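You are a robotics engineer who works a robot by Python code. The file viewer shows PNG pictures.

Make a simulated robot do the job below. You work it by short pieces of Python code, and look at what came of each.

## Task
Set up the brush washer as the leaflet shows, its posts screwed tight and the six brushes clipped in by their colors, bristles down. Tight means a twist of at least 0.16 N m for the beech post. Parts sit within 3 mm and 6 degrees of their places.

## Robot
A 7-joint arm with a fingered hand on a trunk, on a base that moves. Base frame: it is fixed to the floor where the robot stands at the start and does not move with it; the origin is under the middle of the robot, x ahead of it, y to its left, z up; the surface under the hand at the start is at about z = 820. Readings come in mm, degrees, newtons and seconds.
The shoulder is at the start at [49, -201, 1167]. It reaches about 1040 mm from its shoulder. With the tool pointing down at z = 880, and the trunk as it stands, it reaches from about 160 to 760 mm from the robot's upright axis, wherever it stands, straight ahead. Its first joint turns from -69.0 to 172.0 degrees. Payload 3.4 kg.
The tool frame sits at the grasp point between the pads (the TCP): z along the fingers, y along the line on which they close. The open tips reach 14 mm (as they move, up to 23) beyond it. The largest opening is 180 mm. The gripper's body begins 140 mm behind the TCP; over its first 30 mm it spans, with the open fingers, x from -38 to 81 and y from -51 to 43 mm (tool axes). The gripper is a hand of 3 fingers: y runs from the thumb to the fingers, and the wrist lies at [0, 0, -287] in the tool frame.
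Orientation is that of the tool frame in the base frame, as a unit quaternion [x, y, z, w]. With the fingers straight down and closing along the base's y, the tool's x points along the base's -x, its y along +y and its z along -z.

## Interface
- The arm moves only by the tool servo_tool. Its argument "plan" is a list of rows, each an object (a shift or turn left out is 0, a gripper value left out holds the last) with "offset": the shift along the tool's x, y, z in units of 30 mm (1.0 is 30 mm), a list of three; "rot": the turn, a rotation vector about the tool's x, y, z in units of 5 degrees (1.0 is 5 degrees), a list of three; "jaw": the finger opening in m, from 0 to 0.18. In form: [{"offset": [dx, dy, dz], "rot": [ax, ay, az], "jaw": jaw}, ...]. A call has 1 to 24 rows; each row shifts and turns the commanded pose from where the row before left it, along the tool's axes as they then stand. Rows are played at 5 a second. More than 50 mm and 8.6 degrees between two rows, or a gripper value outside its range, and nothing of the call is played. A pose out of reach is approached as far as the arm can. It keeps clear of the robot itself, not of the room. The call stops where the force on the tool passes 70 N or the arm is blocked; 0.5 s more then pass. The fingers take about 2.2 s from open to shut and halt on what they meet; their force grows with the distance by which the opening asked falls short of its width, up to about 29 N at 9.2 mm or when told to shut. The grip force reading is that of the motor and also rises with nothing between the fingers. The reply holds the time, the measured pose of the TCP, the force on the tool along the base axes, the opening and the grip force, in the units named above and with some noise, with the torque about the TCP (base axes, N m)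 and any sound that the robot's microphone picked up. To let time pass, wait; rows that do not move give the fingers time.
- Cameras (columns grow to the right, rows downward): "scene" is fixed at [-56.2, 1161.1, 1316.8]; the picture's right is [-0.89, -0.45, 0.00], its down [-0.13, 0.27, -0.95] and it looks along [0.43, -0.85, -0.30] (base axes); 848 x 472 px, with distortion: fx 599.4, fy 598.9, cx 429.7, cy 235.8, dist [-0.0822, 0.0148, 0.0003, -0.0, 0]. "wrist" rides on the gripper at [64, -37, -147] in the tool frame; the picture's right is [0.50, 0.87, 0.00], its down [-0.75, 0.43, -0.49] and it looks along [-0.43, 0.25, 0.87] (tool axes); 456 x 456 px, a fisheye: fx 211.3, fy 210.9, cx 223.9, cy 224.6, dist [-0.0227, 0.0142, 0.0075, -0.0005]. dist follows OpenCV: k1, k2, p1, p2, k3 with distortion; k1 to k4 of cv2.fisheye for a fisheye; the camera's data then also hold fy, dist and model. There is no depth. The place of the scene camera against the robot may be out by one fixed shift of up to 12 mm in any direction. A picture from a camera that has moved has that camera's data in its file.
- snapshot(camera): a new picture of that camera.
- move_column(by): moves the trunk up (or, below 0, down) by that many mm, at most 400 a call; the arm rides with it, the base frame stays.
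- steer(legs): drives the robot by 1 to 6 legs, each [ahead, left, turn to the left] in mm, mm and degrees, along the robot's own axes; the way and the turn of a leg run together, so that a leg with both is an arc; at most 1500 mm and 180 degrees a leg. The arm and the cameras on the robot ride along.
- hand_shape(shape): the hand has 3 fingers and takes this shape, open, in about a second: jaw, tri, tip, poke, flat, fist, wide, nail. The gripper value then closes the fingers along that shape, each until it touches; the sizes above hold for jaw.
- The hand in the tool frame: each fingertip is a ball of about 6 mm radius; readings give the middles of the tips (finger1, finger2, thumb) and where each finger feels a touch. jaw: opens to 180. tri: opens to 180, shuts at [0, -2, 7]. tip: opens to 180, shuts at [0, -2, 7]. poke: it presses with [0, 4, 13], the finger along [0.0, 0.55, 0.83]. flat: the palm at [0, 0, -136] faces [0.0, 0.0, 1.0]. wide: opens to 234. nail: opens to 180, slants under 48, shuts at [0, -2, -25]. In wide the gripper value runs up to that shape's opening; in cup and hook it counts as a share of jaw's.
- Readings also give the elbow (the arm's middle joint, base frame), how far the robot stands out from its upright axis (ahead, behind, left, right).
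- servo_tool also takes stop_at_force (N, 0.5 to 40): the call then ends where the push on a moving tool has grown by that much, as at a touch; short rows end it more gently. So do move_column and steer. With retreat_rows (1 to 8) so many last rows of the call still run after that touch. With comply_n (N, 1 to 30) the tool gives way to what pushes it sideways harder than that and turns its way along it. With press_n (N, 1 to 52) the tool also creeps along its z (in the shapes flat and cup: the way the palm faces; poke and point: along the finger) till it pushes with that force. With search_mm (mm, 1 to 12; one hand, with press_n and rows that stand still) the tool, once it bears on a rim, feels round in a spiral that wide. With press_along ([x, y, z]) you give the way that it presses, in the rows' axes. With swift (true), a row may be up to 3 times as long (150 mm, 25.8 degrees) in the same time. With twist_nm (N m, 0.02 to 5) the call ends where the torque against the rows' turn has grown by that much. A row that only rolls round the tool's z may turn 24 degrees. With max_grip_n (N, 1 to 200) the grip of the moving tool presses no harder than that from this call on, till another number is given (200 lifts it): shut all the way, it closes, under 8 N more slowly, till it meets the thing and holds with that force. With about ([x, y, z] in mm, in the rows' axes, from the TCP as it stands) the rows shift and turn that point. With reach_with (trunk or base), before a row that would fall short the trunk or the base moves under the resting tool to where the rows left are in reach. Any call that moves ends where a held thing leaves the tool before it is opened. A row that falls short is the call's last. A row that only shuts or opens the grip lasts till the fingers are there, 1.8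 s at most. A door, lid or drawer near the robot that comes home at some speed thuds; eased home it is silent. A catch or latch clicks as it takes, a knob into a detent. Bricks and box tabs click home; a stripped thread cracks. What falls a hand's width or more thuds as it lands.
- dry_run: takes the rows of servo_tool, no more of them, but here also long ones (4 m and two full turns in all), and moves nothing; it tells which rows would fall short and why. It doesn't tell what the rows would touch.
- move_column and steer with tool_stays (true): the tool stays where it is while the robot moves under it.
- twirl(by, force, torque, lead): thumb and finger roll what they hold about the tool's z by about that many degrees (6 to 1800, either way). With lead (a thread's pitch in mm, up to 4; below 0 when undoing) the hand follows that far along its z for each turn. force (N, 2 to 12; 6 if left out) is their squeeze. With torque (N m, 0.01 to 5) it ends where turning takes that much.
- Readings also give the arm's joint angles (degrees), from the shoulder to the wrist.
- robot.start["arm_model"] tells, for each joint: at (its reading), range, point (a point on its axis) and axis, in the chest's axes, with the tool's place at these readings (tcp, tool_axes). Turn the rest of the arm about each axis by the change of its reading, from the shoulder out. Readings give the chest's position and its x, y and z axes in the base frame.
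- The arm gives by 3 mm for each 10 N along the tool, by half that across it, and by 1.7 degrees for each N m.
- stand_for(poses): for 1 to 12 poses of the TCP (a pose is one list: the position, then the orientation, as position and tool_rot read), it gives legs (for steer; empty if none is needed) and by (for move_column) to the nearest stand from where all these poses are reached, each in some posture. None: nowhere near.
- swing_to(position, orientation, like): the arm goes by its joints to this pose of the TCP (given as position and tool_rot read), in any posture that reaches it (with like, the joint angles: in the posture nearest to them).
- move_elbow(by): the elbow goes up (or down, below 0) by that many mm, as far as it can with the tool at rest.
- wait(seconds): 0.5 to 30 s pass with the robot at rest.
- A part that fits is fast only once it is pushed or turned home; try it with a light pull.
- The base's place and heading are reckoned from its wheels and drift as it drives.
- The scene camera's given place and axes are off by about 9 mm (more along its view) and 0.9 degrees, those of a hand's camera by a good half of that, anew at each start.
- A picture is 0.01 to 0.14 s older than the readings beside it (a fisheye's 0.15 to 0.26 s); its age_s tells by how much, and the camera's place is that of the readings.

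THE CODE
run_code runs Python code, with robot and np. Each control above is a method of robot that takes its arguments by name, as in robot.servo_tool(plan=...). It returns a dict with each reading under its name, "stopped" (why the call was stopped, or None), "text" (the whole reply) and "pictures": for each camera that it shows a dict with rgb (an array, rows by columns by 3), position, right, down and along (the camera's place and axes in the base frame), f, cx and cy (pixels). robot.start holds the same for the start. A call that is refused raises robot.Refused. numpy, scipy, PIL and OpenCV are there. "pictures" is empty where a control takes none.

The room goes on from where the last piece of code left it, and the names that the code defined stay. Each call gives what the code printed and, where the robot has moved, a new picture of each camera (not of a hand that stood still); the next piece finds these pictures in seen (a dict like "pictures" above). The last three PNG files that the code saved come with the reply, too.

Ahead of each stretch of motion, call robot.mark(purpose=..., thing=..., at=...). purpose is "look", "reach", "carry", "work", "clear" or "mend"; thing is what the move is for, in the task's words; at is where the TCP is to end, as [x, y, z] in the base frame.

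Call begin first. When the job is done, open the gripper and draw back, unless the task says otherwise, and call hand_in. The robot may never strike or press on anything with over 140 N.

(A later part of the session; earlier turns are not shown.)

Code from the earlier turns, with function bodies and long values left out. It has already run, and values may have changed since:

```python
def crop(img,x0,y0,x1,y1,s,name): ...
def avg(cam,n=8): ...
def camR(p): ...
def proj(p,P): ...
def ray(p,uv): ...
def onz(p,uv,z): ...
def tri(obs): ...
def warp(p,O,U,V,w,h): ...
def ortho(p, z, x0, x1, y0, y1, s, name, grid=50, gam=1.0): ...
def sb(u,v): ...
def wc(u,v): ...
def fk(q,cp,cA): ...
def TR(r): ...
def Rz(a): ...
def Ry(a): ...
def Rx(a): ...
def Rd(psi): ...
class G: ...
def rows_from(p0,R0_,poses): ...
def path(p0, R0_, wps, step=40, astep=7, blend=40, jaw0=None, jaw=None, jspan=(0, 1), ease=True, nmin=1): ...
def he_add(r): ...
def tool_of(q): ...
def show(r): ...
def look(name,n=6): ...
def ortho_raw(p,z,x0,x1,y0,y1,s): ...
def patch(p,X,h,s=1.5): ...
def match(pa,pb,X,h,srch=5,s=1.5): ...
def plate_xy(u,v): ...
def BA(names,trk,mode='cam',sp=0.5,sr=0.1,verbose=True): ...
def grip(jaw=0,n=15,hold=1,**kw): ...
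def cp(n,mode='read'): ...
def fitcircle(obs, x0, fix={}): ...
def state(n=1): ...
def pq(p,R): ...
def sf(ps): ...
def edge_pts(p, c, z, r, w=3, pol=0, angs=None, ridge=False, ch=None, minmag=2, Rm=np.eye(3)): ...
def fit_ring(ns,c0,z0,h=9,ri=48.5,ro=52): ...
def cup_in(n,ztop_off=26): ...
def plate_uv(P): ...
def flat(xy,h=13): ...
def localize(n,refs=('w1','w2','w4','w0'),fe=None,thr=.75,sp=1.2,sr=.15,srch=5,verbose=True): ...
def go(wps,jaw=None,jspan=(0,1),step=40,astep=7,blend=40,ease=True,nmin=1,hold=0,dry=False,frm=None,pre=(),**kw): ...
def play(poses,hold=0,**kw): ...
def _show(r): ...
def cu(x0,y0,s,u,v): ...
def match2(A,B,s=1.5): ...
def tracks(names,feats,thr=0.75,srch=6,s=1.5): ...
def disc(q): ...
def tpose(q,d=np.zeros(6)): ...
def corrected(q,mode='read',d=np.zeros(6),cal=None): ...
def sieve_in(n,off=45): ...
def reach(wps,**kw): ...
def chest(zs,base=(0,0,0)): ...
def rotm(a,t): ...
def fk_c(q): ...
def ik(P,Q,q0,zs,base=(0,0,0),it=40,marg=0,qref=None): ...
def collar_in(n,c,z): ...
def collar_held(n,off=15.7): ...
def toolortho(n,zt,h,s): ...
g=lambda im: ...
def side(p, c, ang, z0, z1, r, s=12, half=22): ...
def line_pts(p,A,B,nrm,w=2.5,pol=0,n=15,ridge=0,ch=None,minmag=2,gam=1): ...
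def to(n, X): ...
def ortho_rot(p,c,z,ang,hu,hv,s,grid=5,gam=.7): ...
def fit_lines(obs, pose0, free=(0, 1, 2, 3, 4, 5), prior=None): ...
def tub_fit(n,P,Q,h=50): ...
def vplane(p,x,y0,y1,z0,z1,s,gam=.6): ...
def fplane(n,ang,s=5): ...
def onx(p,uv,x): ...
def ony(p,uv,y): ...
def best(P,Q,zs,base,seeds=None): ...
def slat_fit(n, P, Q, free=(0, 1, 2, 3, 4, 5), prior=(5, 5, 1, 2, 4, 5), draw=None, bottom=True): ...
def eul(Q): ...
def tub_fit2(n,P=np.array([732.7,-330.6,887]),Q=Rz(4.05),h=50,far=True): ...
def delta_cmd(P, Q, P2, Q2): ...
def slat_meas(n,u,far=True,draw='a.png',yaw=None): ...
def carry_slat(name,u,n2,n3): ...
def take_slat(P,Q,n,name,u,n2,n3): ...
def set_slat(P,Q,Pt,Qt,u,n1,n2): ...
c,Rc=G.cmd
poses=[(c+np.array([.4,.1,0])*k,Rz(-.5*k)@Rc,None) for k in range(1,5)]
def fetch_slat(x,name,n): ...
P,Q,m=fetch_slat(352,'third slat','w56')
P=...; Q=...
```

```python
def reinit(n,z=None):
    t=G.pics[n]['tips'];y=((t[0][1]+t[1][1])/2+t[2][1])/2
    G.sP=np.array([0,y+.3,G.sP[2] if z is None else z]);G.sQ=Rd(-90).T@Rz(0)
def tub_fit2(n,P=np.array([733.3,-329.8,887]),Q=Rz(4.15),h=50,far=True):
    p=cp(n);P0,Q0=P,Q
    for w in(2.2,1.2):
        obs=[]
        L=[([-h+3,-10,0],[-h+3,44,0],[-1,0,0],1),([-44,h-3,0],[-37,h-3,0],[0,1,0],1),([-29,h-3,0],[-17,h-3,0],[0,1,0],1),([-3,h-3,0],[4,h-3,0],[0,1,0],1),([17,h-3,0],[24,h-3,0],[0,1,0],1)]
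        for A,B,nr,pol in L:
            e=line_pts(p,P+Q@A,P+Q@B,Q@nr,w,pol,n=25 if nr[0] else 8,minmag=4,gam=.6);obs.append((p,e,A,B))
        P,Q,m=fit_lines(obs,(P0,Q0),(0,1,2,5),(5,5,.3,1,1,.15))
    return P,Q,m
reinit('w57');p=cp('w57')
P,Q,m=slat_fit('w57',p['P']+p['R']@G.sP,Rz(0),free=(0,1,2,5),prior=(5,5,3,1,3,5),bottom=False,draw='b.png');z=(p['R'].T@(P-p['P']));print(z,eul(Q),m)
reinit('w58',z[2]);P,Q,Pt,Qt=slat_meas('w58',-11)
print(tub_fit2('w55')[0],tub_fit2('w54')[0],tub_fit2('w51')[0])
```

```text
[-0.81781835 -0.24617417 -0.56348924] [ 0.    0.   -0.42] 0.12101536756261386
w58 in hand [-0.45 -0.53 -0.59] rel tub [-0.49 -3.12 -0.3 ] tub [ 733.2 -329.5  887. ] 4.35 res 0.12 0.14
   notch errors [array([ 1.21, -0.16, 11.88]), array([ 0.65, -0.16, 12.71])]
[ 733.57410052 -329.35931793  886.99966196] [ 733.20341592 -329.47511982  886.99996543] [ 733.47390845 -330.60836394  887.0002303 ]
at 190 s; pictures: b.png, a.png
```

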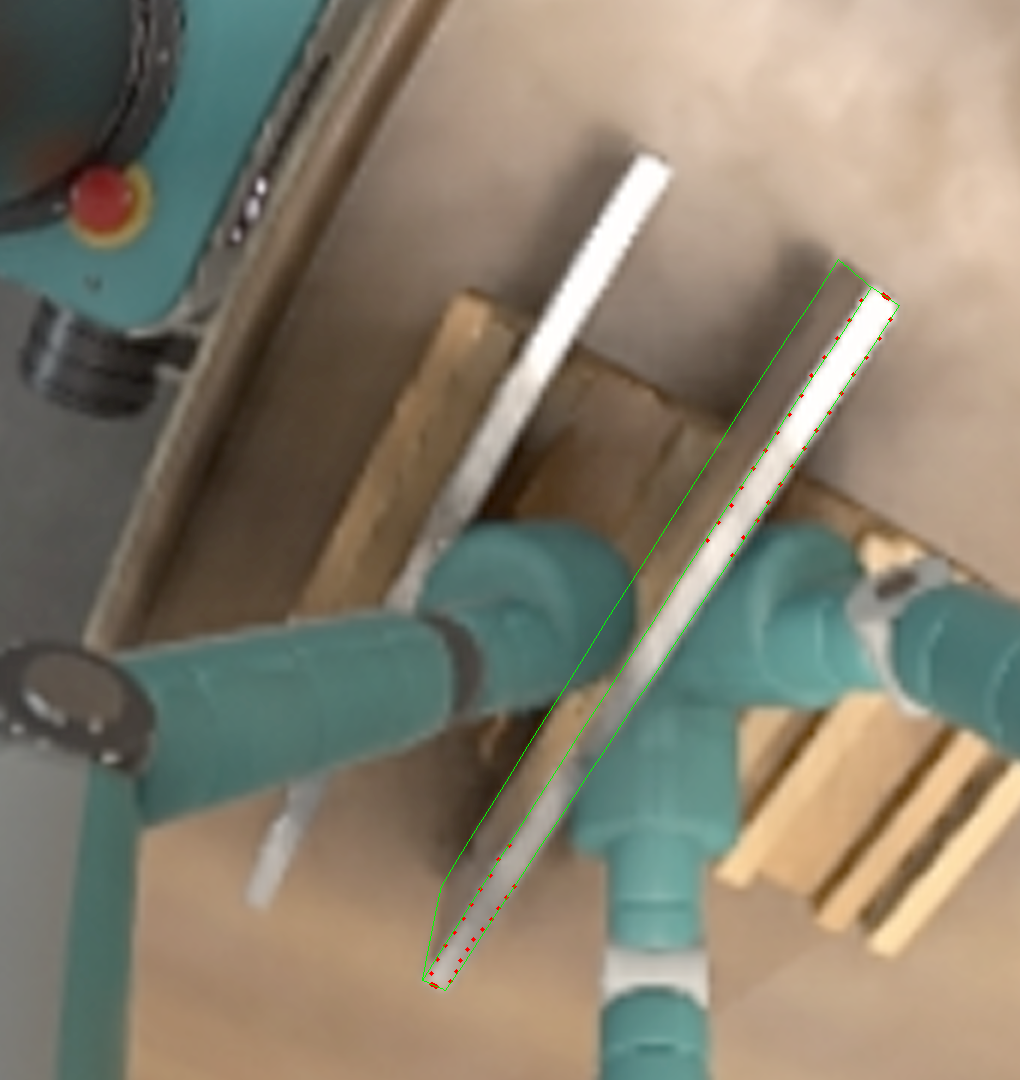

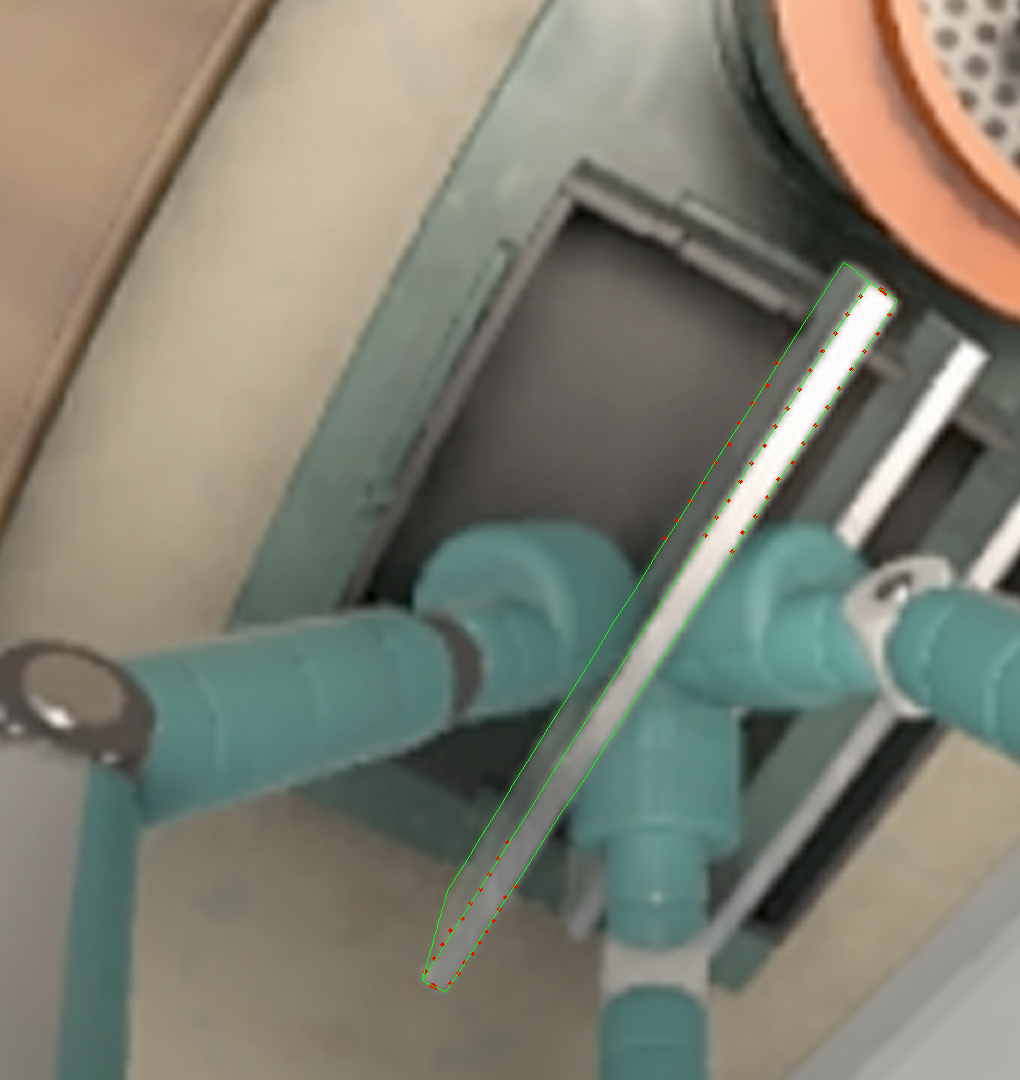

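```python
P,Q,Pt,Qt=set_slat(P,Q,Pt,Qt,-11,'w59','w60')
```

```text
t 191.5 p [ 724.9 -330.7  911. ] z [-0.053  0.008 -0.999] y [ 0.996  0.072 -0.052] F [-0.8, 0.3, -0.9] T [0.0, 0.0, -0.01] open 0.2 gf 8.0 stop None
   q [75.2, 27.0, -82.0, 62.0, 79.4, -86.8, 30.4] tips [[4.4, 5.0, 7.5], [-3.3, 5.3, 6.6], [0.0, -5.8, 7.7]] {'touch': [[3.0, 3.6, 7.6], [-1.7, 2.4, 7.3], [-0.2, -3.3, 8.0]]}
   err [ 0.6  0.4 -1.2] [ 0.2  -0.13 -0.19]
w59 [ 724.8 -329.9  911.8]
loc w59 7 D [ 1.04  1.07 -0.35 -0.   -0.06  0.09] med 0.24
w59 in hand [-0.48 -0.49 -0.45] rel tub [-0.03  0.02  0.06] tub [ 733.  -328.9  887. ] 4.22 res 0.08 0.11
   notch errors [array([ 2.96, -0.32, -0.11]), array([ 3.06, -0.32, -0.06])]
t 193.6 p [ 721.6 -330.3  900.8] z [-0.053  0.008 -0.999] y [ 0.996  0.072 -0.052] F [0.3, -0.4, -0.4] T [0.0, 0.04, 0.02] open 0.2 gf 8.1 stop stopped in row 7: the force on the tool changed by as much as was asked; the commanded pose now lies on the row's line, as far along as the tool got
   q [74.1, 27.0, -81.9, 62.0, 78.7, -86.0, 30.4] tips [[4.6, 5.7, 7.2], [-3.3, 5.3, 6.6], [0.0, -5.8, 7.7]] {'touch': [[3.6, 2.1, 6.8], [-1.7, 2.8, 7.1], [0.0, -3.1, 7.6]]}
   err [0.  0.9 0. ] [ 0.17 -0.11 -0.12]
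w60 [ 722.6 -329.9  899.7]
loc w60 6 D [ 1.35  0.53 -0.5   0.02 -0.02  0.15] med 0.22
w60 in hand [-1.32 -0.59 -0.28] rel tub [ 2.66 -0.37 -0.49] tub [ 732.6 -329.1  887. ] 4.21 res 0.02 0.07
   notch errors [array([ 1.37, -0.12, -9.3 ]), array([  0.57,  -0.02, -13.81])]
at 194 s; pictures: scene, wrist, a.png
```

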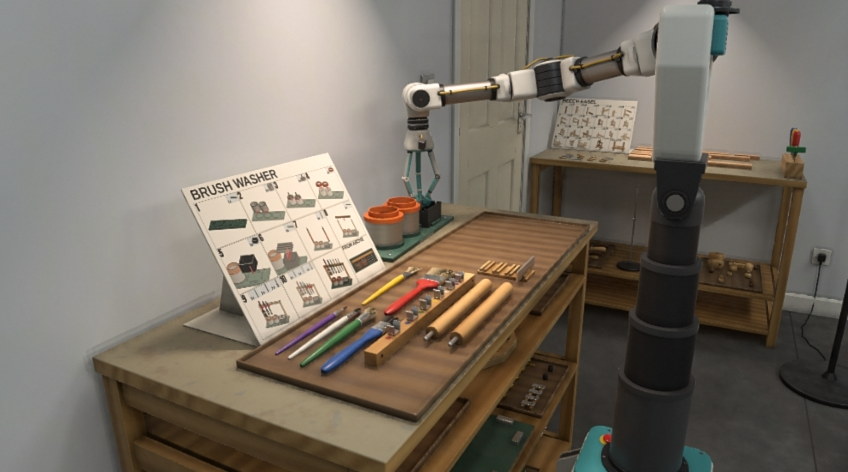

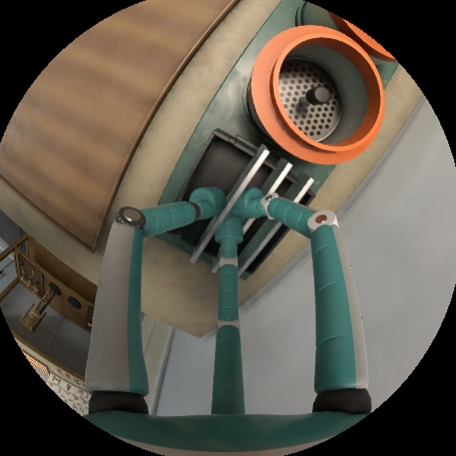

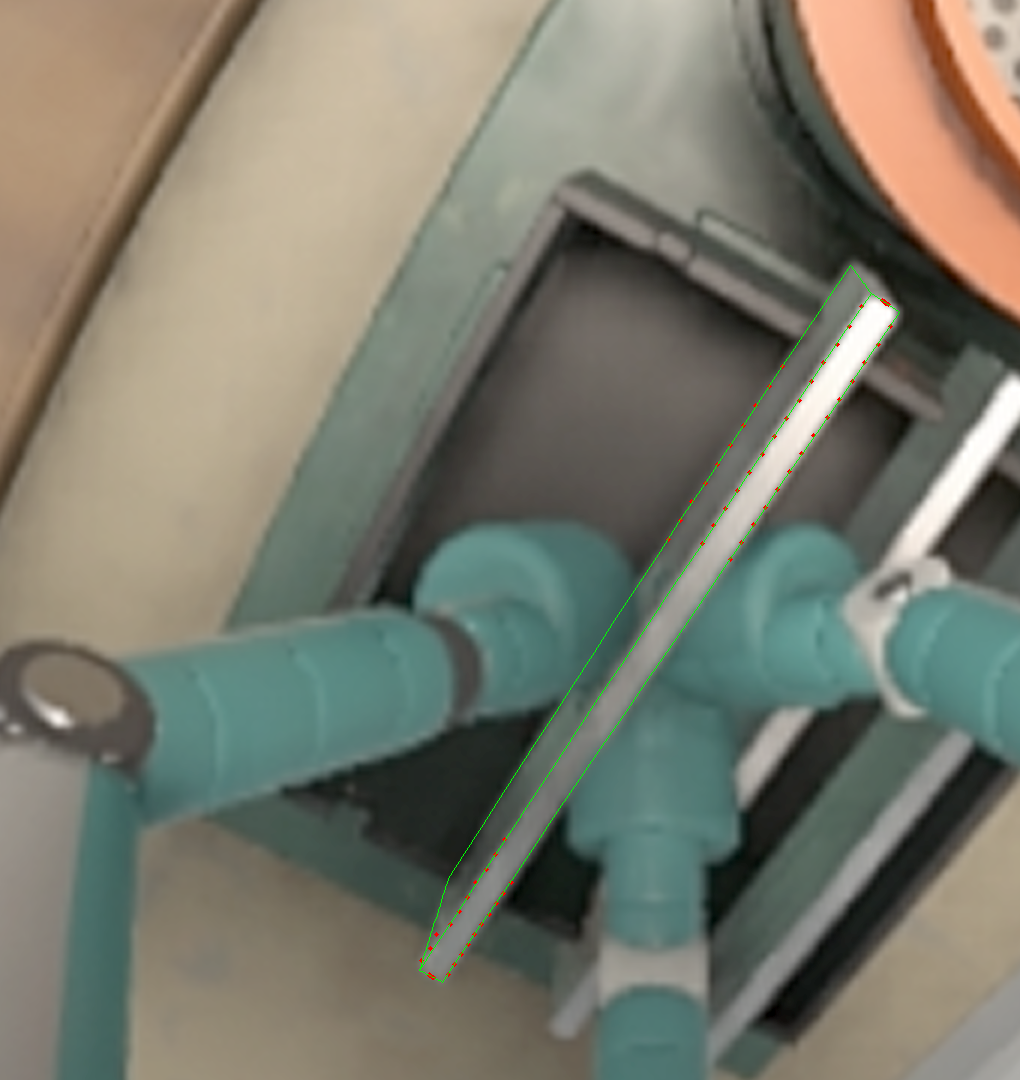

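```python
robot.mark(purpose='work',thing='third slat',at=[720,-330,898])
c,Rc=G.cmd
play([(c+np.array([-.4,0,0])*k,Rz(.5*k)@Rc,None) for k in range(1,5)],hold=3,press_n=1.5)
look('w61');localize('w61');slat_meas('w61',-11)
```

```text
t 195.2 p [ 719.7 -329.9  896.1] z [-0.057  0.008 -0.998] y [ 0.993  0.108 -0.056] F [1.8, -0.3, 0.3] T [-0.03, 0.04, 0.03] open 0.2 gf 8.1 stop None
   q [73.8, 27.1, -81.9, 62.2, 78.7, -85.8, 28.4] tips [[4.6, 5.7, 7.2], [-3.3, 5.3, 6.6], [0.0, -5.8, 7.7]] {'mean force': [0.45, 0.14, 0.48], 'touch': [[2.6, 2.7, 7.3], [-2.1, 3.6, 6.6], [-0.8, -3.9, 7.7]]}
   err [0. 0. 0.] [0. 0. 0.]
w61 [ 722.1 -329.9  896.9]
loc w61 8 D [ 1.41 -0.15 -0.73  0.02 -0.01  0.1 ] med 0.19
w61 in hand [-0.48 -0.69 -0.53] rel tub [-0.98 -0.22  0.15] tub [ 732.1 -329.6  887. ] 4.2 res 0.1 0.07
   notch errors [array([  0.11,  -0.73, -16.09]), array([  0.35,  -0.71, -14.42])]
at 195 s; pictures: scene, wrist, a.png
```

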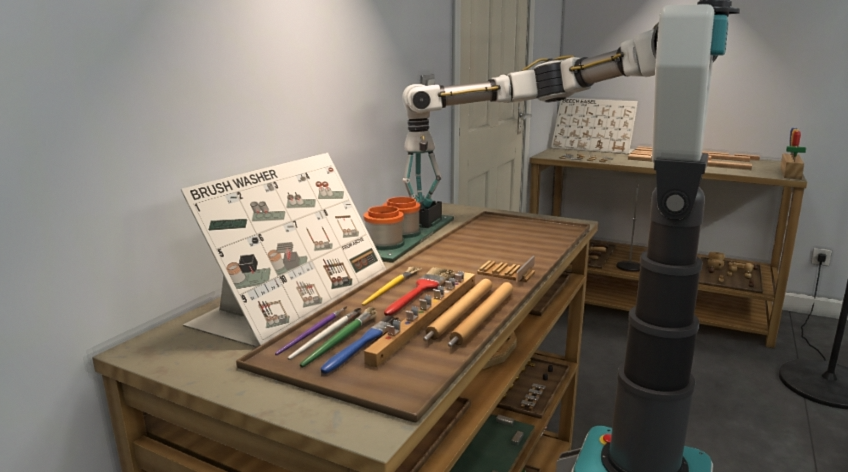

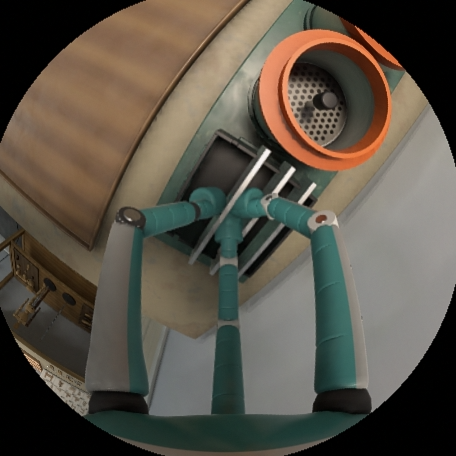

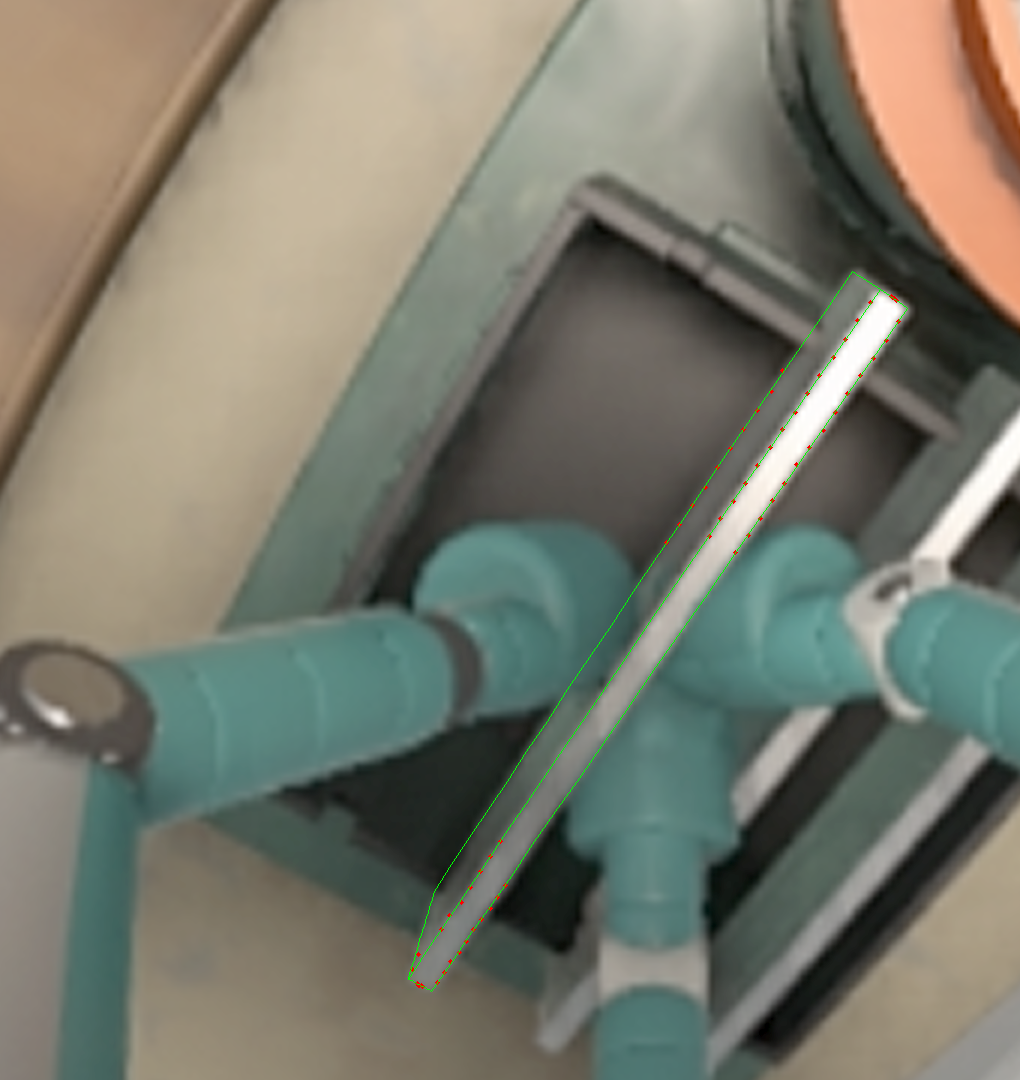

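```python
P,Q,m=fetch_slat(322,'fourth slat','w62')
print(P,eul(Q),m)
```

```text
t 197.3 p [ 718.  -331.1  896. ] z [-0.057  0.008 -0.998] y [ 0.993  0.108 -0.056] F [2.1, -0.4, 0.3] T [0.01, -0.02, -0.02] open 15.7 gf 0.0 stop None
   q [73.7, 27.3, -81.9, 62.7, 78.6, -85.8, 28.7] tips [[14.1, 8.0, 6.6], [-10.8, 6.1, 6.7], [0.9, -13.6, 6.8]] {'mean force': [0.99, -0.04, 0.45], 'touch': [[14.3, 1.8, 8.8], [-11.1, 2.5, 8.1], None]}
   err [-0.7 -1.2 -0.1] [0. 0. 0.]
t 201.5 p [321.6 -58.8 874.4] z [ 0.006 -0.003 -1.   ] y [1.    0.003 0.006] F [-0.8, 0.9, 0.5] T [-0.01, 0.0, 0.0] open 21.6 gf 0.0 stop None
   q [57.6, 22.6, -95.3, 133.5, 55.4, -98.4, 109.8] tips [[14.1, 8.0, 6.6], [-15.1, 8.9, 6.9], [0.3, -17.2, 6.6]] {}
   err [-0.4  0.2 -3.6] [-0.16 -0.32  0.36]
w62 [323.4 -59.2 875.3]
slat [320.5 -59.2 856.8] [ 0.    0.   -2.68] 0.38 tool [322.1 -59.  874.7]
[320.50352531 -59.20580731 856.77644202] [ 0.    0.   -2.68] 0.38332763232331724
at 202 s; pictures: scene, wrist, b.png
```

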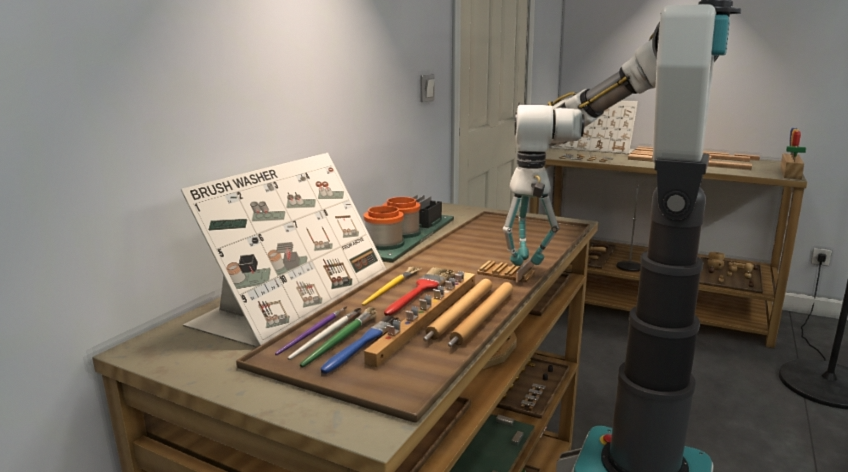

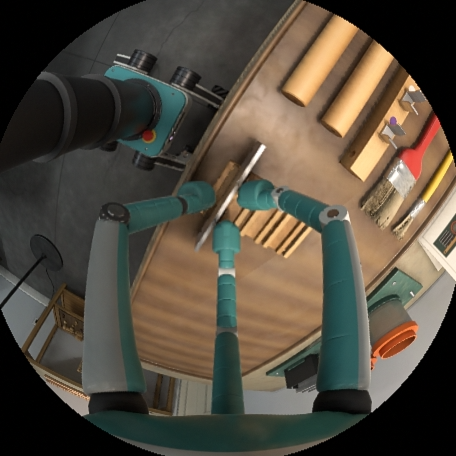

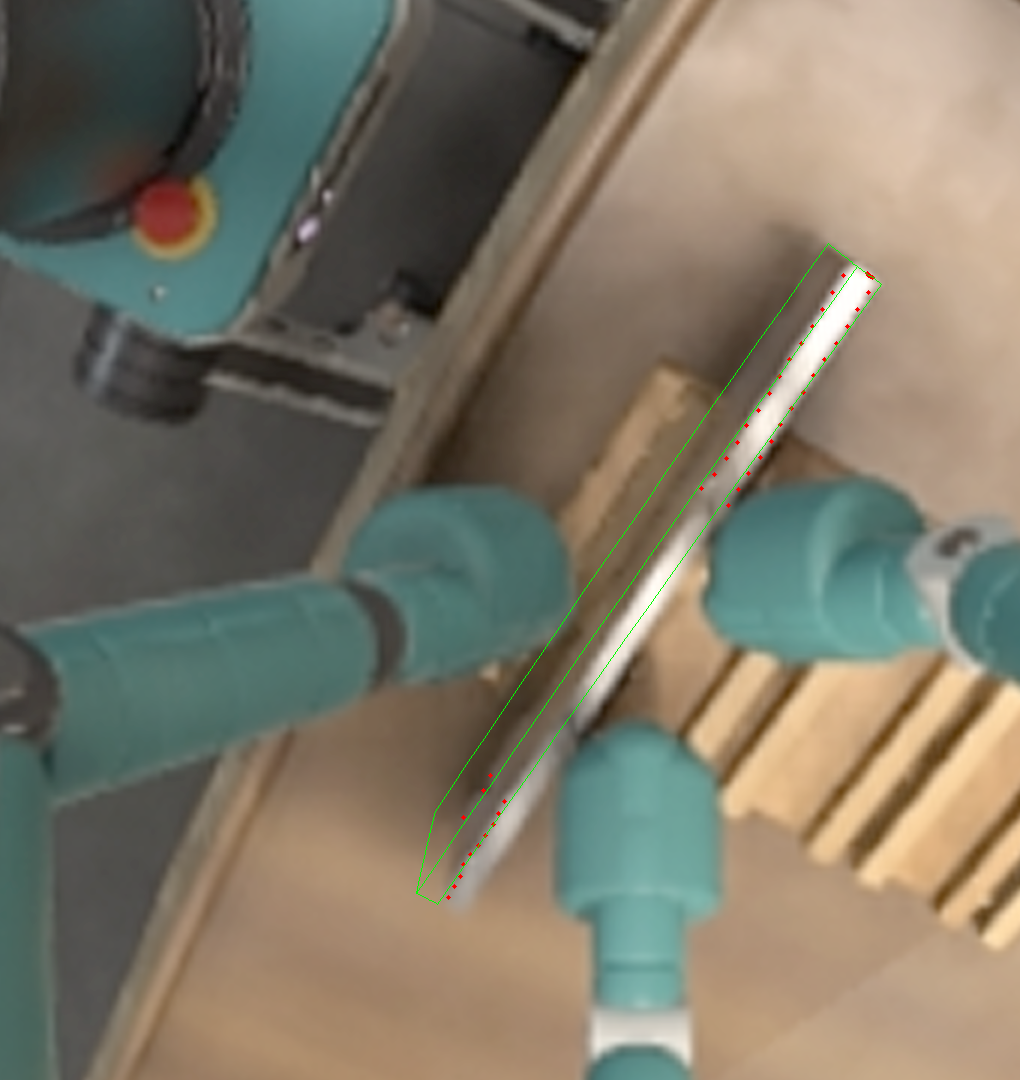

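```python
import inspect
P,Q,m=slat_fit('w62',np.array([322,-59,857.]),Rz(0.3),free=(0,1,2,5),prior=(5,5,2,1,3,2),draw='b.png',bottom=False)
print(P,eul(Q),m)
```

```text
[322.48694504 -59.2310635  856.29463331] [ 0.    0.   -0.12] 0.1183163885497526
at 202 s; pictures: b.png
```

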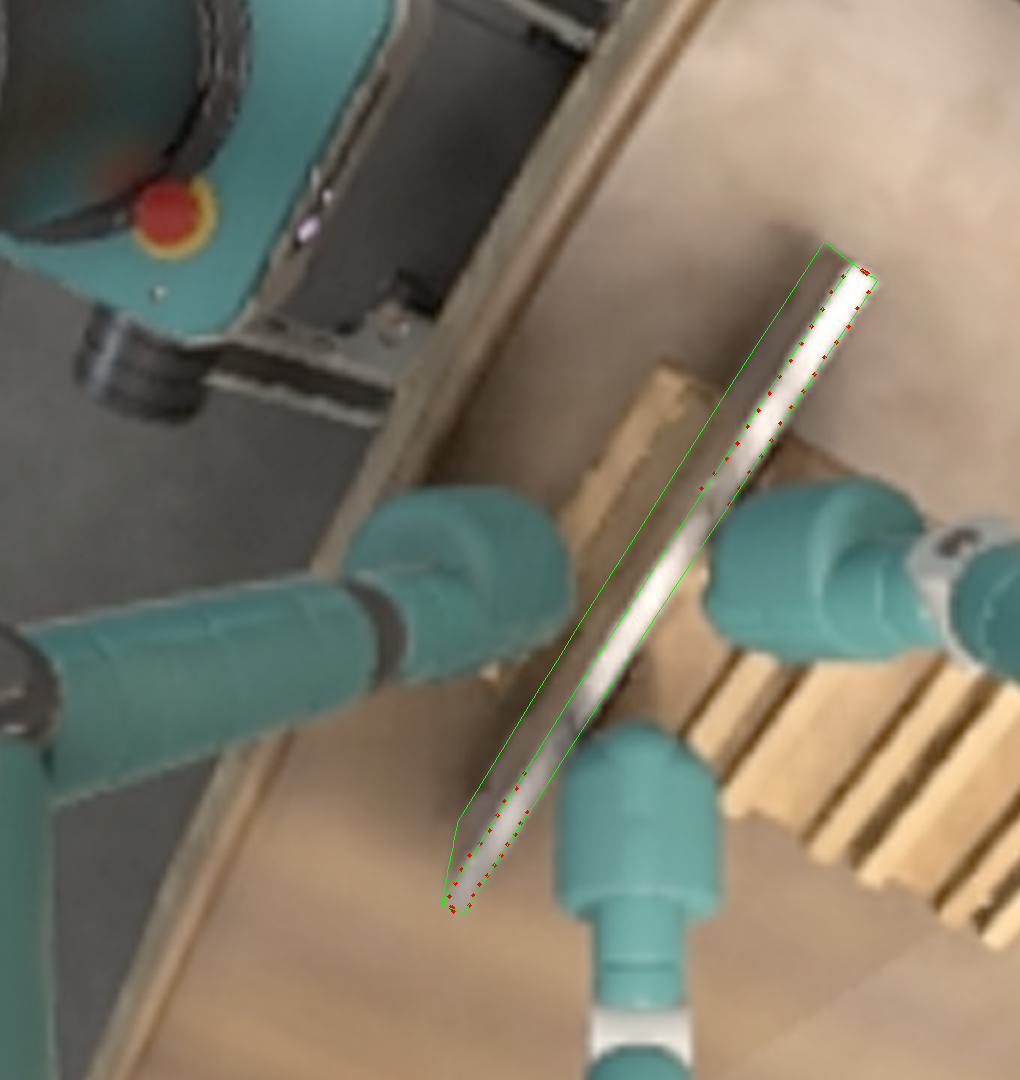

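```python
out=take_slat(P-[0,0,.6],Q,'w62','fourth slat',-33,'w63','w64')
print(out is not None)
```

```text
t 203.0 p [324.3 -60.7 858.4] z [ 0.006 -0.003 -1.   ] y [1.    0.003 0.006] F [-0.2, 0.2, -0.4] T [0.03, 0.0, -0.01] open 21.6 gf 0.2 stop None
   q [56.4, 23.0, -96.7, 131.7, 53.2, -96.7, 108.4] tips [[14.1, 8.0, 6.6], [-15.1, 8.9, 6.9], [0.3, -17.2, 6.6]] {}
   err [-0.5 -1.5 -2.2] [-0.16 -0.32  0.28]
t 204.5 p [324.5 -60.8 858.6] z [ 0.006 -0.003 -1.   ] y [1.    0.003 0.006] F [0.1, 0.4, -0.2] T [-0.01, 0.01, -0.02] open 3.6 gf 8.7 stop None
   q [56.4, 23.0, -96.6, 131.7, 53.2, -96.7, 108.4] tips [[3.6, 4.4, 7.5], [-5.5, 3.2, 6.7], [-0.2, -7.6, 7.1]] {'mean force': [-0.13, -0.02, 0.02], 'touch': [[3.1, 0.7, 8.2], [-2.8, 2.0, 6.5], [0.3, -4.4, 7.3]]}
w63 [327.  -59.1 857.9]
in hand [ 0.71 -1.89  0.82] [ 0.    0.   -0.23]
t 208.8 p [ 699.8 -332.   922.1] z [ 0.009 -0.008 -1.   ] y [0.997 0.072 0.008] F [-0.3, 0.4, -0.4] T [0.04, -0.04, -0.01] open 3.9 gf 7.3 stop None
   q [74.0, 34.5, -81.7, 77.5, 76.1, -86.0, 38.3] tips [[3.6, 4.4, 7.5], [-5.5, 3.2, 6.7], [-0.2, -7.6, 7.1]] {'touch': [[1.9, 2.1, 7.0], [-2.8, 1.7, 7.6], [-0.6, -4.1, 7.1]]}
   err [-1.9  0.6  0.1] [-0.47 -0.5   0.13]
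w64 [ 702.1 -332.6  921. ]
loc w64 3 D [ 1.49  0.53  0.07  0.04 -0.03  0.12] med 0.17
w64 in hand [ 0.95 -1.54  0.71] rel tub [-0.26 -1.37  0.07] tub [ 731.7 -329.   887. ] 4.07 res 0.03 0.1
   notch errors [array([2.21, 0.14, 9.05]), array([2.31, 0.14, 9.5 ])]
True
at 209 s; pictures: scene, wrist, a.png
```

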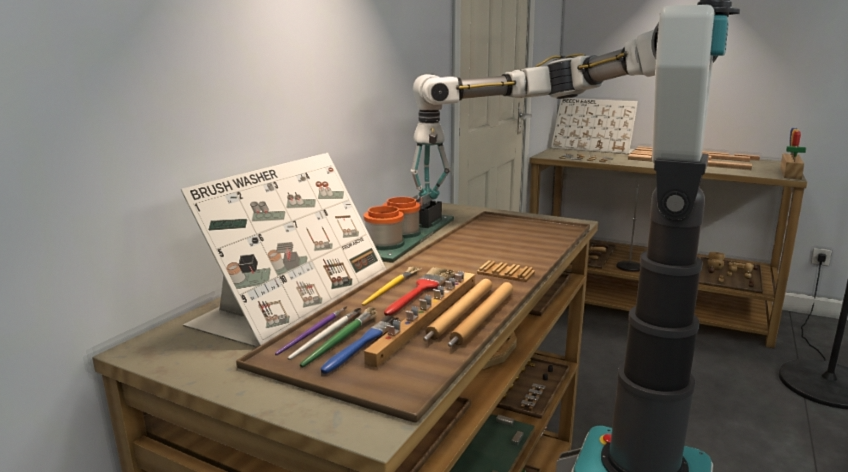

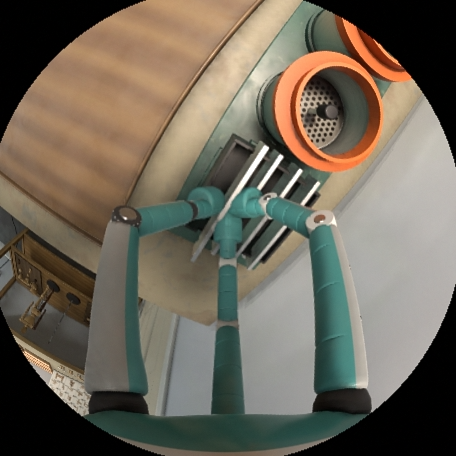

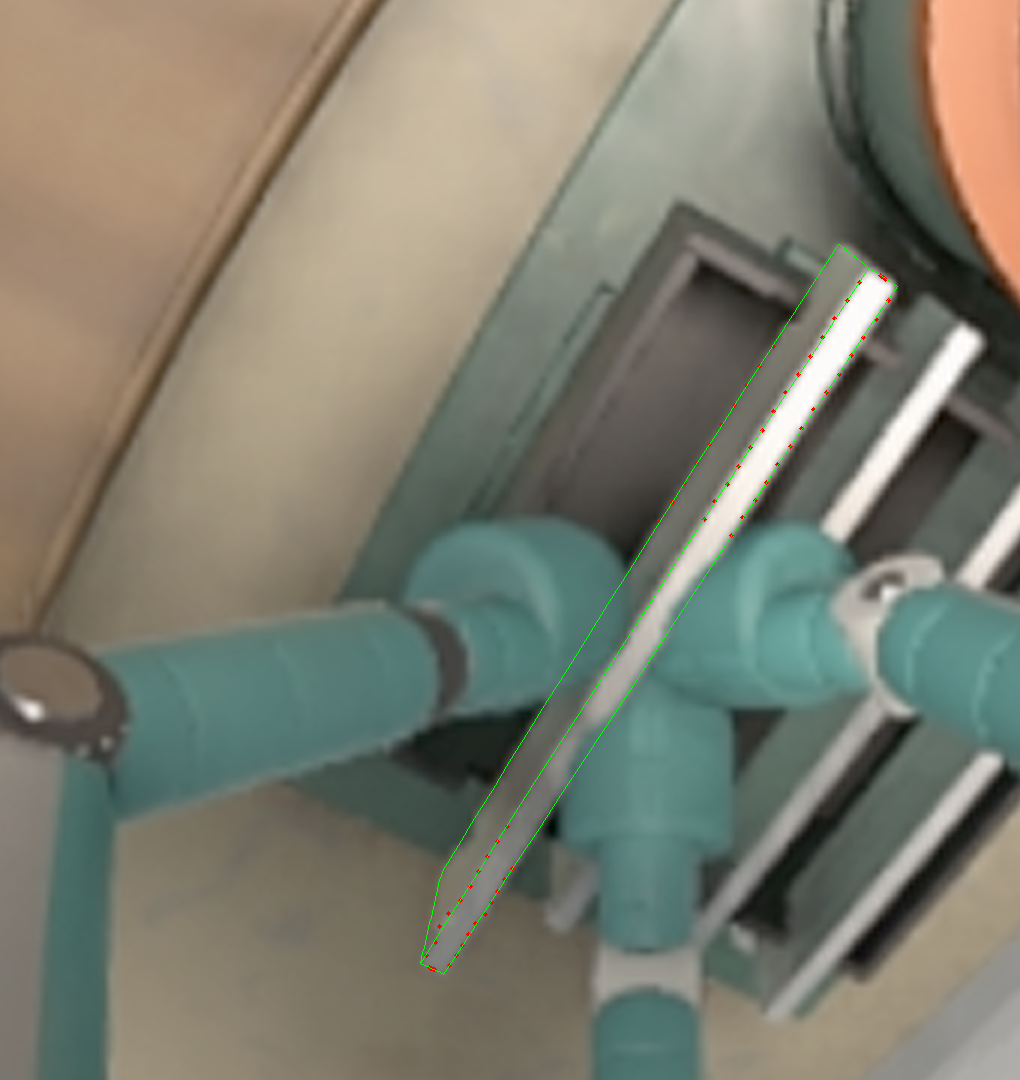

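```python
out=set_slat(*out,-33.2,'w65','w66')
```

```text
t 209.8 p [ 699.4 -331.9  915.5] z [-0.016  0.001 -1.   ] y [ 0.997  0.075 -0.015] F [-0.3, -0.2, 0.8] T [0.02, -0.03, -0.02] open 3.9 gf 8.0 stop None
   q [73.7, 33.4, -81.4, 75.2, 77.2, -86.3, 36.8] tips [[3.6, 4.4, 7.5], [-5.5, 3.2, 6.7], [-0.2, -7.6, 7.1]] {'touch': [[2.1, 2.3, 7.3], [-2.2, 1.7, 7.0], [0.3, -4.4, 7.0]]}
   err [-0.8  1.2  0.3] [-0.11 -0.49  0.36]
w65 [ 699.6 -331.1  914.9]
loc w65 3 D [ 1.01  0.21  1.36  0.09 -0.06 -0.  ] med 0.21
w65 in hand [ 0.95 -1.56  0.62] rel tub [0.46 0.14 0.07] tub [ 731.3 -329.   887. ] 4.07 res 0.01 0.08
   notch errors [array([0.18, 0.97, 4.74]), array([0.31, 0.97, 3.97])]
t 212.1 p [ 700.2 -333.3  898.3] z [-0.021 -0.008 -1.   ] y [ 0.998  0.066 -0.021] F [-0.2, 0.4, 0.2] T [-0.01, 0.01, 0.03] open 3.7 gf 8.4 stop stopped in row 7: the force on the tool changed by as much as was asked; the commanded pose now lies on the row's line, as far along as the tool got
   q [72.5, 32.5, -81.8, 73.3, 76.2, -85.4, 36.6] tips [[3.6, 4.4, 7.5], [-5.5, 3.2, 6.7], [-0.2, -7.6, 7.1]] {'touch': [[1.6, 1.1, 7.8], [-2.8, 1.7, 6.0], [0.7, -4.2, 7.3]]}
   err [-0.   0.7  0. ] [-0.17 -0.01 -0.05]
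w66 [ 700.3 -333.9  898.1]
loc w66 3 D [ 0.88  0.54 -0.54  0.06  0.02  0.09] med 0.1
w66 in hand [ 1.03 -1.72  0.39] rel tub [-0.73 -0.12 -0.35] tub [ 731.3 -329.4  887. ] 4.11 res 0.09 0.08
   notch errors [array([  1.06,  -0.85, -14.9 ]), array([  0.46,  -0.85, -13.66])]
at 212 s; pictures: scene, wrist, a.png
```

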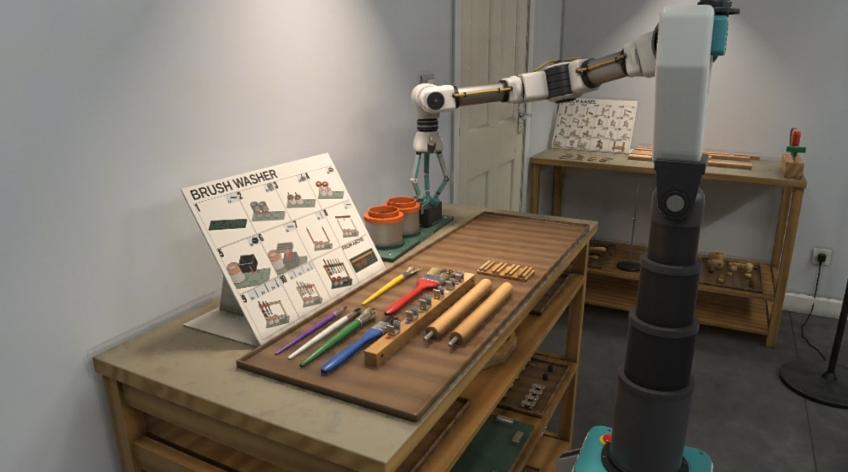

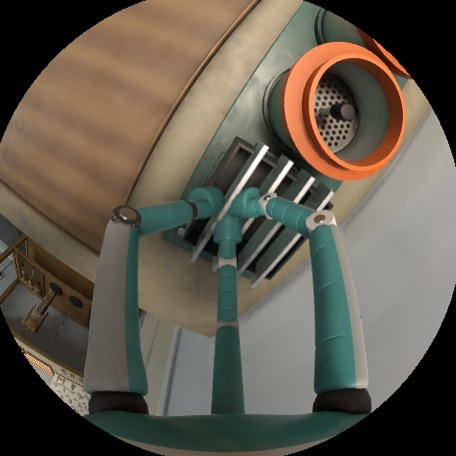

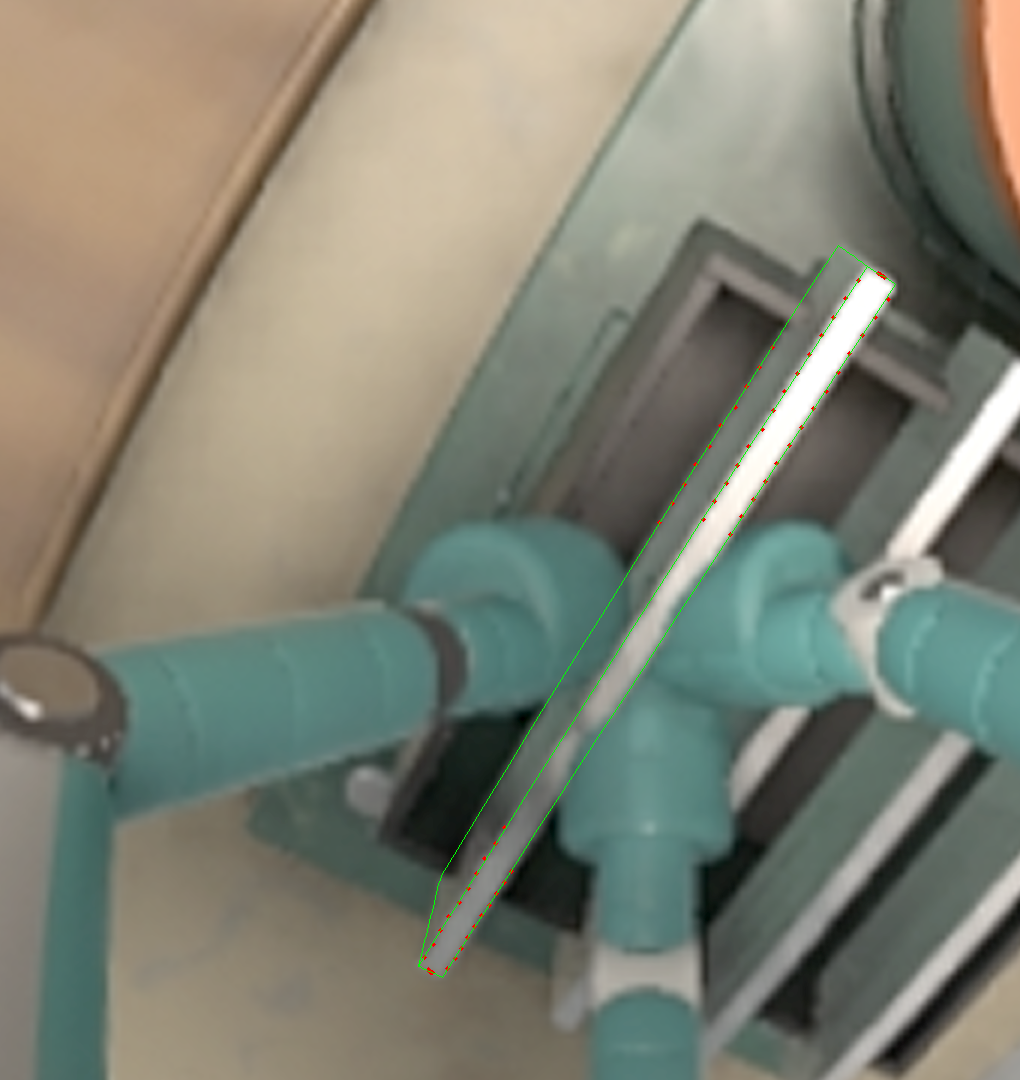

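```python
for k,v in G.pics.items():
    try: print(k,cp(k)['P'].round(0),eul(cp(k)['R']@Rd(0).T),end=' | ')
    except Exception as e: print(k,e)
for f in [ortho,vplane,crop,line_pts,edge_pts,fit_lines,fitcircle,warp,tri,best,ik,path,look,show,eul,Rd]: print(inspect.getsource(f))
```

```text
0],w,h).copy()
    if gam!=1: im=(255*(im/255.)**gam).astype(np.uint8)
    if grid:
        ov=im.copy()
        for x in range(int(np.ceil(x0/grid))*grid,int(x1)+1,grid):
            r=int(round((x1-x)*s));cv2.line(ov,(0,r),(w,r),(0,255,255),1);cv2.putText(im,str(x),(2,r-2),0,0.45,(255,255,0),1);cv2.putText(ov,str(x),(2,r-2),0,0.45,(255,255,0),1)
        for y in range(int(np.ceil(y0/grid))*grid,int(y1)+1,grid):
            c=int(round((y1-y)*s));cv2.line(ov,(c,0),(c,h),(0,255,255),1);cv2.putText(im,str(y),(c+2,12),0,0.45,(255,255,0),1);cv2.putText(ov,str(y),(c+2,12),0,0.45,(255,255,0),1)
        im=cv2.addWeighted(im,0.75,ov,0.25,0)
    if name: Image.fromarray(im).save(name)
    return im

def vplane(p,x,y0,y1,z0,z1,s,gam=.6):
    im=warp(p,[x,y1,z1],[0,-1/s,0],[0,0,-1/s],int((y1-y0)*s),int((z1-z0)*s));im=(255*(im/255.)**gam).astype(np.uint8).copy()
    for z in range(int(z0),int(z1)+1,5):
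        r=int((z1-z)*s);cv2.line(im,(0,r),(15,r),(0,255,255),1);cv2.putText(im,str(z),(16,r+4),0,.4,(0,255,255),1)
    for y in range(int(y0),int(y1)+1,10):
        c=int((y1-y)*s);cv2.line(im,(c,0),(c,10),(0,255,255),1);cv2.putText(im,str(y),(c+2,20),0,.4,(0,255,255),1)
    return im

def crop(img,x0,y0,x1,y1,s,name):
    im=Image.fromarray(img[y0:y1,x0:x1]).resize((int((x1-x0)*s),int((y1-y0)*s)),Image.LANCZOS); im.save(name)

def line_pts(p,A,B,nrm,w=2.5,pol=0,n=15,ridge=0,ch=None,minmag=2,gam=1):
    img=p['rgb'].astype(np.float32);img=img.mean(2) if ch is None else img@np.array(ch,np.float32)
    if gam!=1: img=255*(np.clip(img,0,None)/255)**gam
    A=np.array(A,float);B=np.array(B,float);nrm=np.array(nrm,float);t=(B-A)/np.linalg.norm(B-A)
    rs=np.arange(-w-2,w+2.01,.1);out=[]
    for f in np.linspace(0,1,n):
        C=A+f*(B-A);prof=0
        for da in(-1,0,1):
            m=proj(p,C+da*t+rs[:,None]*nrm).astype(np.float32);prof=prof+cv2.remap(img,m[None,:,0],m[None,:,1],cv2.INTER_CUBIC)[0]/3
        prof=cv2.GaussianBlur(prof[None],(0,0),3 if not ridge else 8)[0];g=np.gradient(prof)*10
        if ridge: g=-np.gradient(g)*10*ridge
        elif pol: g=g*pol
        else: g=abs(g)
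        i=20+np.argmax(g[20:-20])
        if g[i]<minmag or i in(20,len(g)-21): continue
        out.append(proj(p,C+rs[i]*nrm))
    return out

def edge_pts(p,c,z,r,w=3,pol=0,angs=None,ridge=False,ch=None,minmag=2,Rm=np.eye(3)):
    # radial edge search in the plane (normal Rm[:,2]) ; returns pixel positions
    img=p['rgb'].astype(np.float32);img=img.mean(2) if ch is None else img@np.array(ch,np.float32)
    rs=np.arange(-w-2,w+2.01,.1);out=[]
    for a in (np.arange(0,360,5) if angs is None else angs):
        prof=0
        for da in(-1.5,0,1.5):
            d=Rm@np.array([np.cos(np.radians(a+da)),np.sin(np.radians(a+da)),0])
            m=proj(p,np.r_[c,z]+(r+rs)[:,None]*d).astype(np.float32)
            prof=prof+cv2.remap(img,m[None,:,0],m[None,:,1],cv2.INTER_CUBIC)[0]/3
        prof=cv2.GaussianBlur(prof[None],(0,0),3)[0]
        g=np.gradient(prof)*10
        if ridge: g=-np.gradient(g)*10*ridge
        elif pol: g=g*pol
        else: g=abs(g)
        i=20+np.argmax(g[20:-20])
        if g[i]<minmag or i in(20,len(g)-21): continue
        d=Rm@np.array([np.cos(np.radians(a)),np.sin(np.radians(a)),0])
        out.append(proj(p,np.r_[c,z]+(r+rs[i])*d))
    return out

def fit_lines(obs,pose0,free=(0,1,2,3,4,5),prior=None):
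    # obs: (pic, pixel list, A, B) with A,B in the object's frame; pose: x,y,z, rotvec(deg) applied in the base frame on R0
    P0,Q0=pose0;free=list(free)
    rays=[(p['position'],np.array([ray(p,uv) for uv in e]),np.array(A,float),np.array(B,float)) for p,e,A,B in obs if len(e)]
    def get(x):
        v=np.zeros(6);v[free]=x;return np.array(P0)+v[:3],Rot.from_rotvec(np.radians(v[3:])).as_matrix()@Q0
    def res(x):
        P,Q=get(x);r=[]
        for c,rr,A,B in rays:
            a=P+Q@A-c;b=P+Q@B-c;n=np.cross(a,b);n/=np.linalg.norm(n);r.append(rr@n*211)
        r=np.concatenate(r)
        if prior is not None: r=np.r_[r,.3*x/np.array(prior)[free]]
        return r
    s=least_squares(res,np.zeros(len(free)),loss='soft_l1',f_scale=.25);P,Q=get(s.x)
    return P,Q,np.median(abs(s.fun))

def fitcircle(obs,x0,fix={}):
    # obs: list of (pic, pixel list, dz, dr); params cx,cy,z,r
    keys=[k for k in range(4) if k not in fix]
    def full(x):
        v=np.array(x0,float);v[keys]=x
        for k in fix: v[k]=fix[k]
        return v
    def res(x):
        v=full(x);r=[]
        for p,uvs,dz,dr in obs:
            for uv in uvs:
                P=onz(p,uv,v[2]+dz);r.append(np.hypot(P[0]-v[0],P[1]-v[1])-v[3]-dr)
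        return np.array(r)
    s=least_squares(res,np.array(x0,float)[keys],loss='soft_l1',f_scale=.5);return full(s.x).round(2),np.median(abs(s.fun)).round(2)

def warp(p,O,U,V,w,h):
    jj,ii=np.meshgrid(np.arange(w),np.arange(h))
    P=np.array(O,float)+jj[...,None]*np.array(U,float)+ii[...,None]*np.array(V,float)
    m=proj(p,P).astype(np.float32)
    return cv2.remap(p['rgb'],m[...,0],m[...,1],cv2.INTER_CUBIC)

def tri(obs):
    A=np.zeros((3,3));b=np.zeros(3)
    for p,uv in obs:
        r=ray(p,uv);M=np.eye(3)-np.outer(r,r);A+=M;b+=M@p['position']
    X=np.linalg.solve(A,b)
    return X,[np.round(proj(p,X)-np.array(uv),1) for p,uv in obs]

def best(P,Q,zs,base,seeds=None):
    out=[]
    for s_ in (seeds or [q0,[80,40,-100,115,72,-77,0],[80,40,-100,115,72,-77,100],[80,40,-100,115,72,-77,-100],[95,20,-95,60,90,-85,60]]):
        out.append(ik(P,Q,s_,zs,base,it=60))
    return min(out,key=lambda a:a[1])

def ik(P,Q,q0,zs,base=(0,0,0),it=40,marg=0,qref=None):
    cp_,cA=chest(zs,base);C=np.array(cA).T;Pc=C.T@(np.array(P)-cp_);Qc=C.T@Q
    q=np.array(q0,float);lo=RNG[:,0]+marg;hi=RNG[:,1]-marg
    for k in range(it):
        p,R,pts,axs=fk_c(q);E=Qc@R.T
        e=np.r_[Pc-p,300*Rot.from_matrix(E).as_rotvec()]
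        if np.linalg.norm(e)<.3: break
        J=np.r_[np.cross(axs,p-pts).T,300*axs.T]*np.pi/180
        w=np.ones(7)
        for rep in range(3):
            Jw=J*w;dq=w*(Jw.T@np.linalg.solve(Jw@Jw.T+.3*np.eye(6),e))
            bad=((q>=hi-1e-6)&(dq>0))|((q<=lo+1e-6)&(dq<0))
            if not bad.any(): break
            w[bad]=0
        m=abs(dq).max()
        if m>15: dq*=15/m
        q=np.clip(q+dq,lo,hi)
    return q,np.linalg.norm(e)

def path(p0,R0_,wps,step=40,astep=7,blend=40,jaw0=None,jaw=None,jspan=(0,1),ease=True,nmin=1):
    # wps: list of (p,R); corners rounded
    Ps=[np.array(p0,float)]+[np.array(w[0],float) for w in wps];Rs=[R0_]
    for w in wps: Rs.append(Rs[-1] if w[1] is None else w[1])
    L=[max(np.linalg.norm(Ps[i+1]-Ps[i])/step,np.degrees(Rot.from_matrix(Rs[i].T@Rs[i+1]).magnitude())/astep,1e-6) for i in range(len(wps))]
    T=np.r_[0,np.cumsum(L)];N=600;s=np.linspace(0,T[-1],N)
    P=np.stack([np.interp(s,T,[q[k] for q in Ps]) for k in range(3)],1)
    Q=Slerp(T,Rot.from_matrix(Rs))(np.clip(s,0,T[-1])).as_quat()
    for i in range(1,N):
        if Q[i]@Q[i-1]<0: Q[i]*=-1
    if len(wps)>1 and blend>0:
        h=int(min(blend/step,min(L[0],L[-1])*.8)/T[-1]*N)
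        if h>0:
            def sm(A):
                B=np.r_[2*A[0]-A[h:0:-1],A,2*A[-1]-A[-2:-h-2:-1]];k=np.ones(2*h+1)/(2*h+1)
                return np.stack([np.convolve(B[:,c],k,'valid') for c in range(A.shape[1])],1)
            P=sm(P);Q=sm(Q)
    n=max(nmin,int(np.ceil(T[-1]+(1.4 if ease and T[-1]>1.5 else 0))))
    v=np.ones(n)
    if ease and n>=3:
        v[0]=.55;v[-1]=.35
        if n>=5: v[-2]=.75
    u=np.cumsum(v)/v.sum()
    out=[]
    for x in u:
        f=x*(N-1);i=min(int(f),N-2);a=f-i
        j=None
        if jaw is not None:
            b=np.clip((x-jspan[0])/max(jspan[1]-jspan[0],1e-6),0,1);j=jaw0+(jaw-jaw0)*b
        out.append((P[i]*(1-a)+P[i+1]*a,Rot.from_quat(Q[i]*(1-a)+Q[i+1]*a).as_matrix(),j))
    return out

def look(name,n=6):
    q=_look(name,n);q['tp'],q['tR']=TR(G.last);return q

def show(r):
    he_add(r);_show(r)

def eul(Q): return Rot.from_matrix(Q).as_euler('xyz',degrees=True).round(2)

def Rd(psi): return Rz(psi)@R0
at 212 s; pictures: none, as the robot has not moved
```

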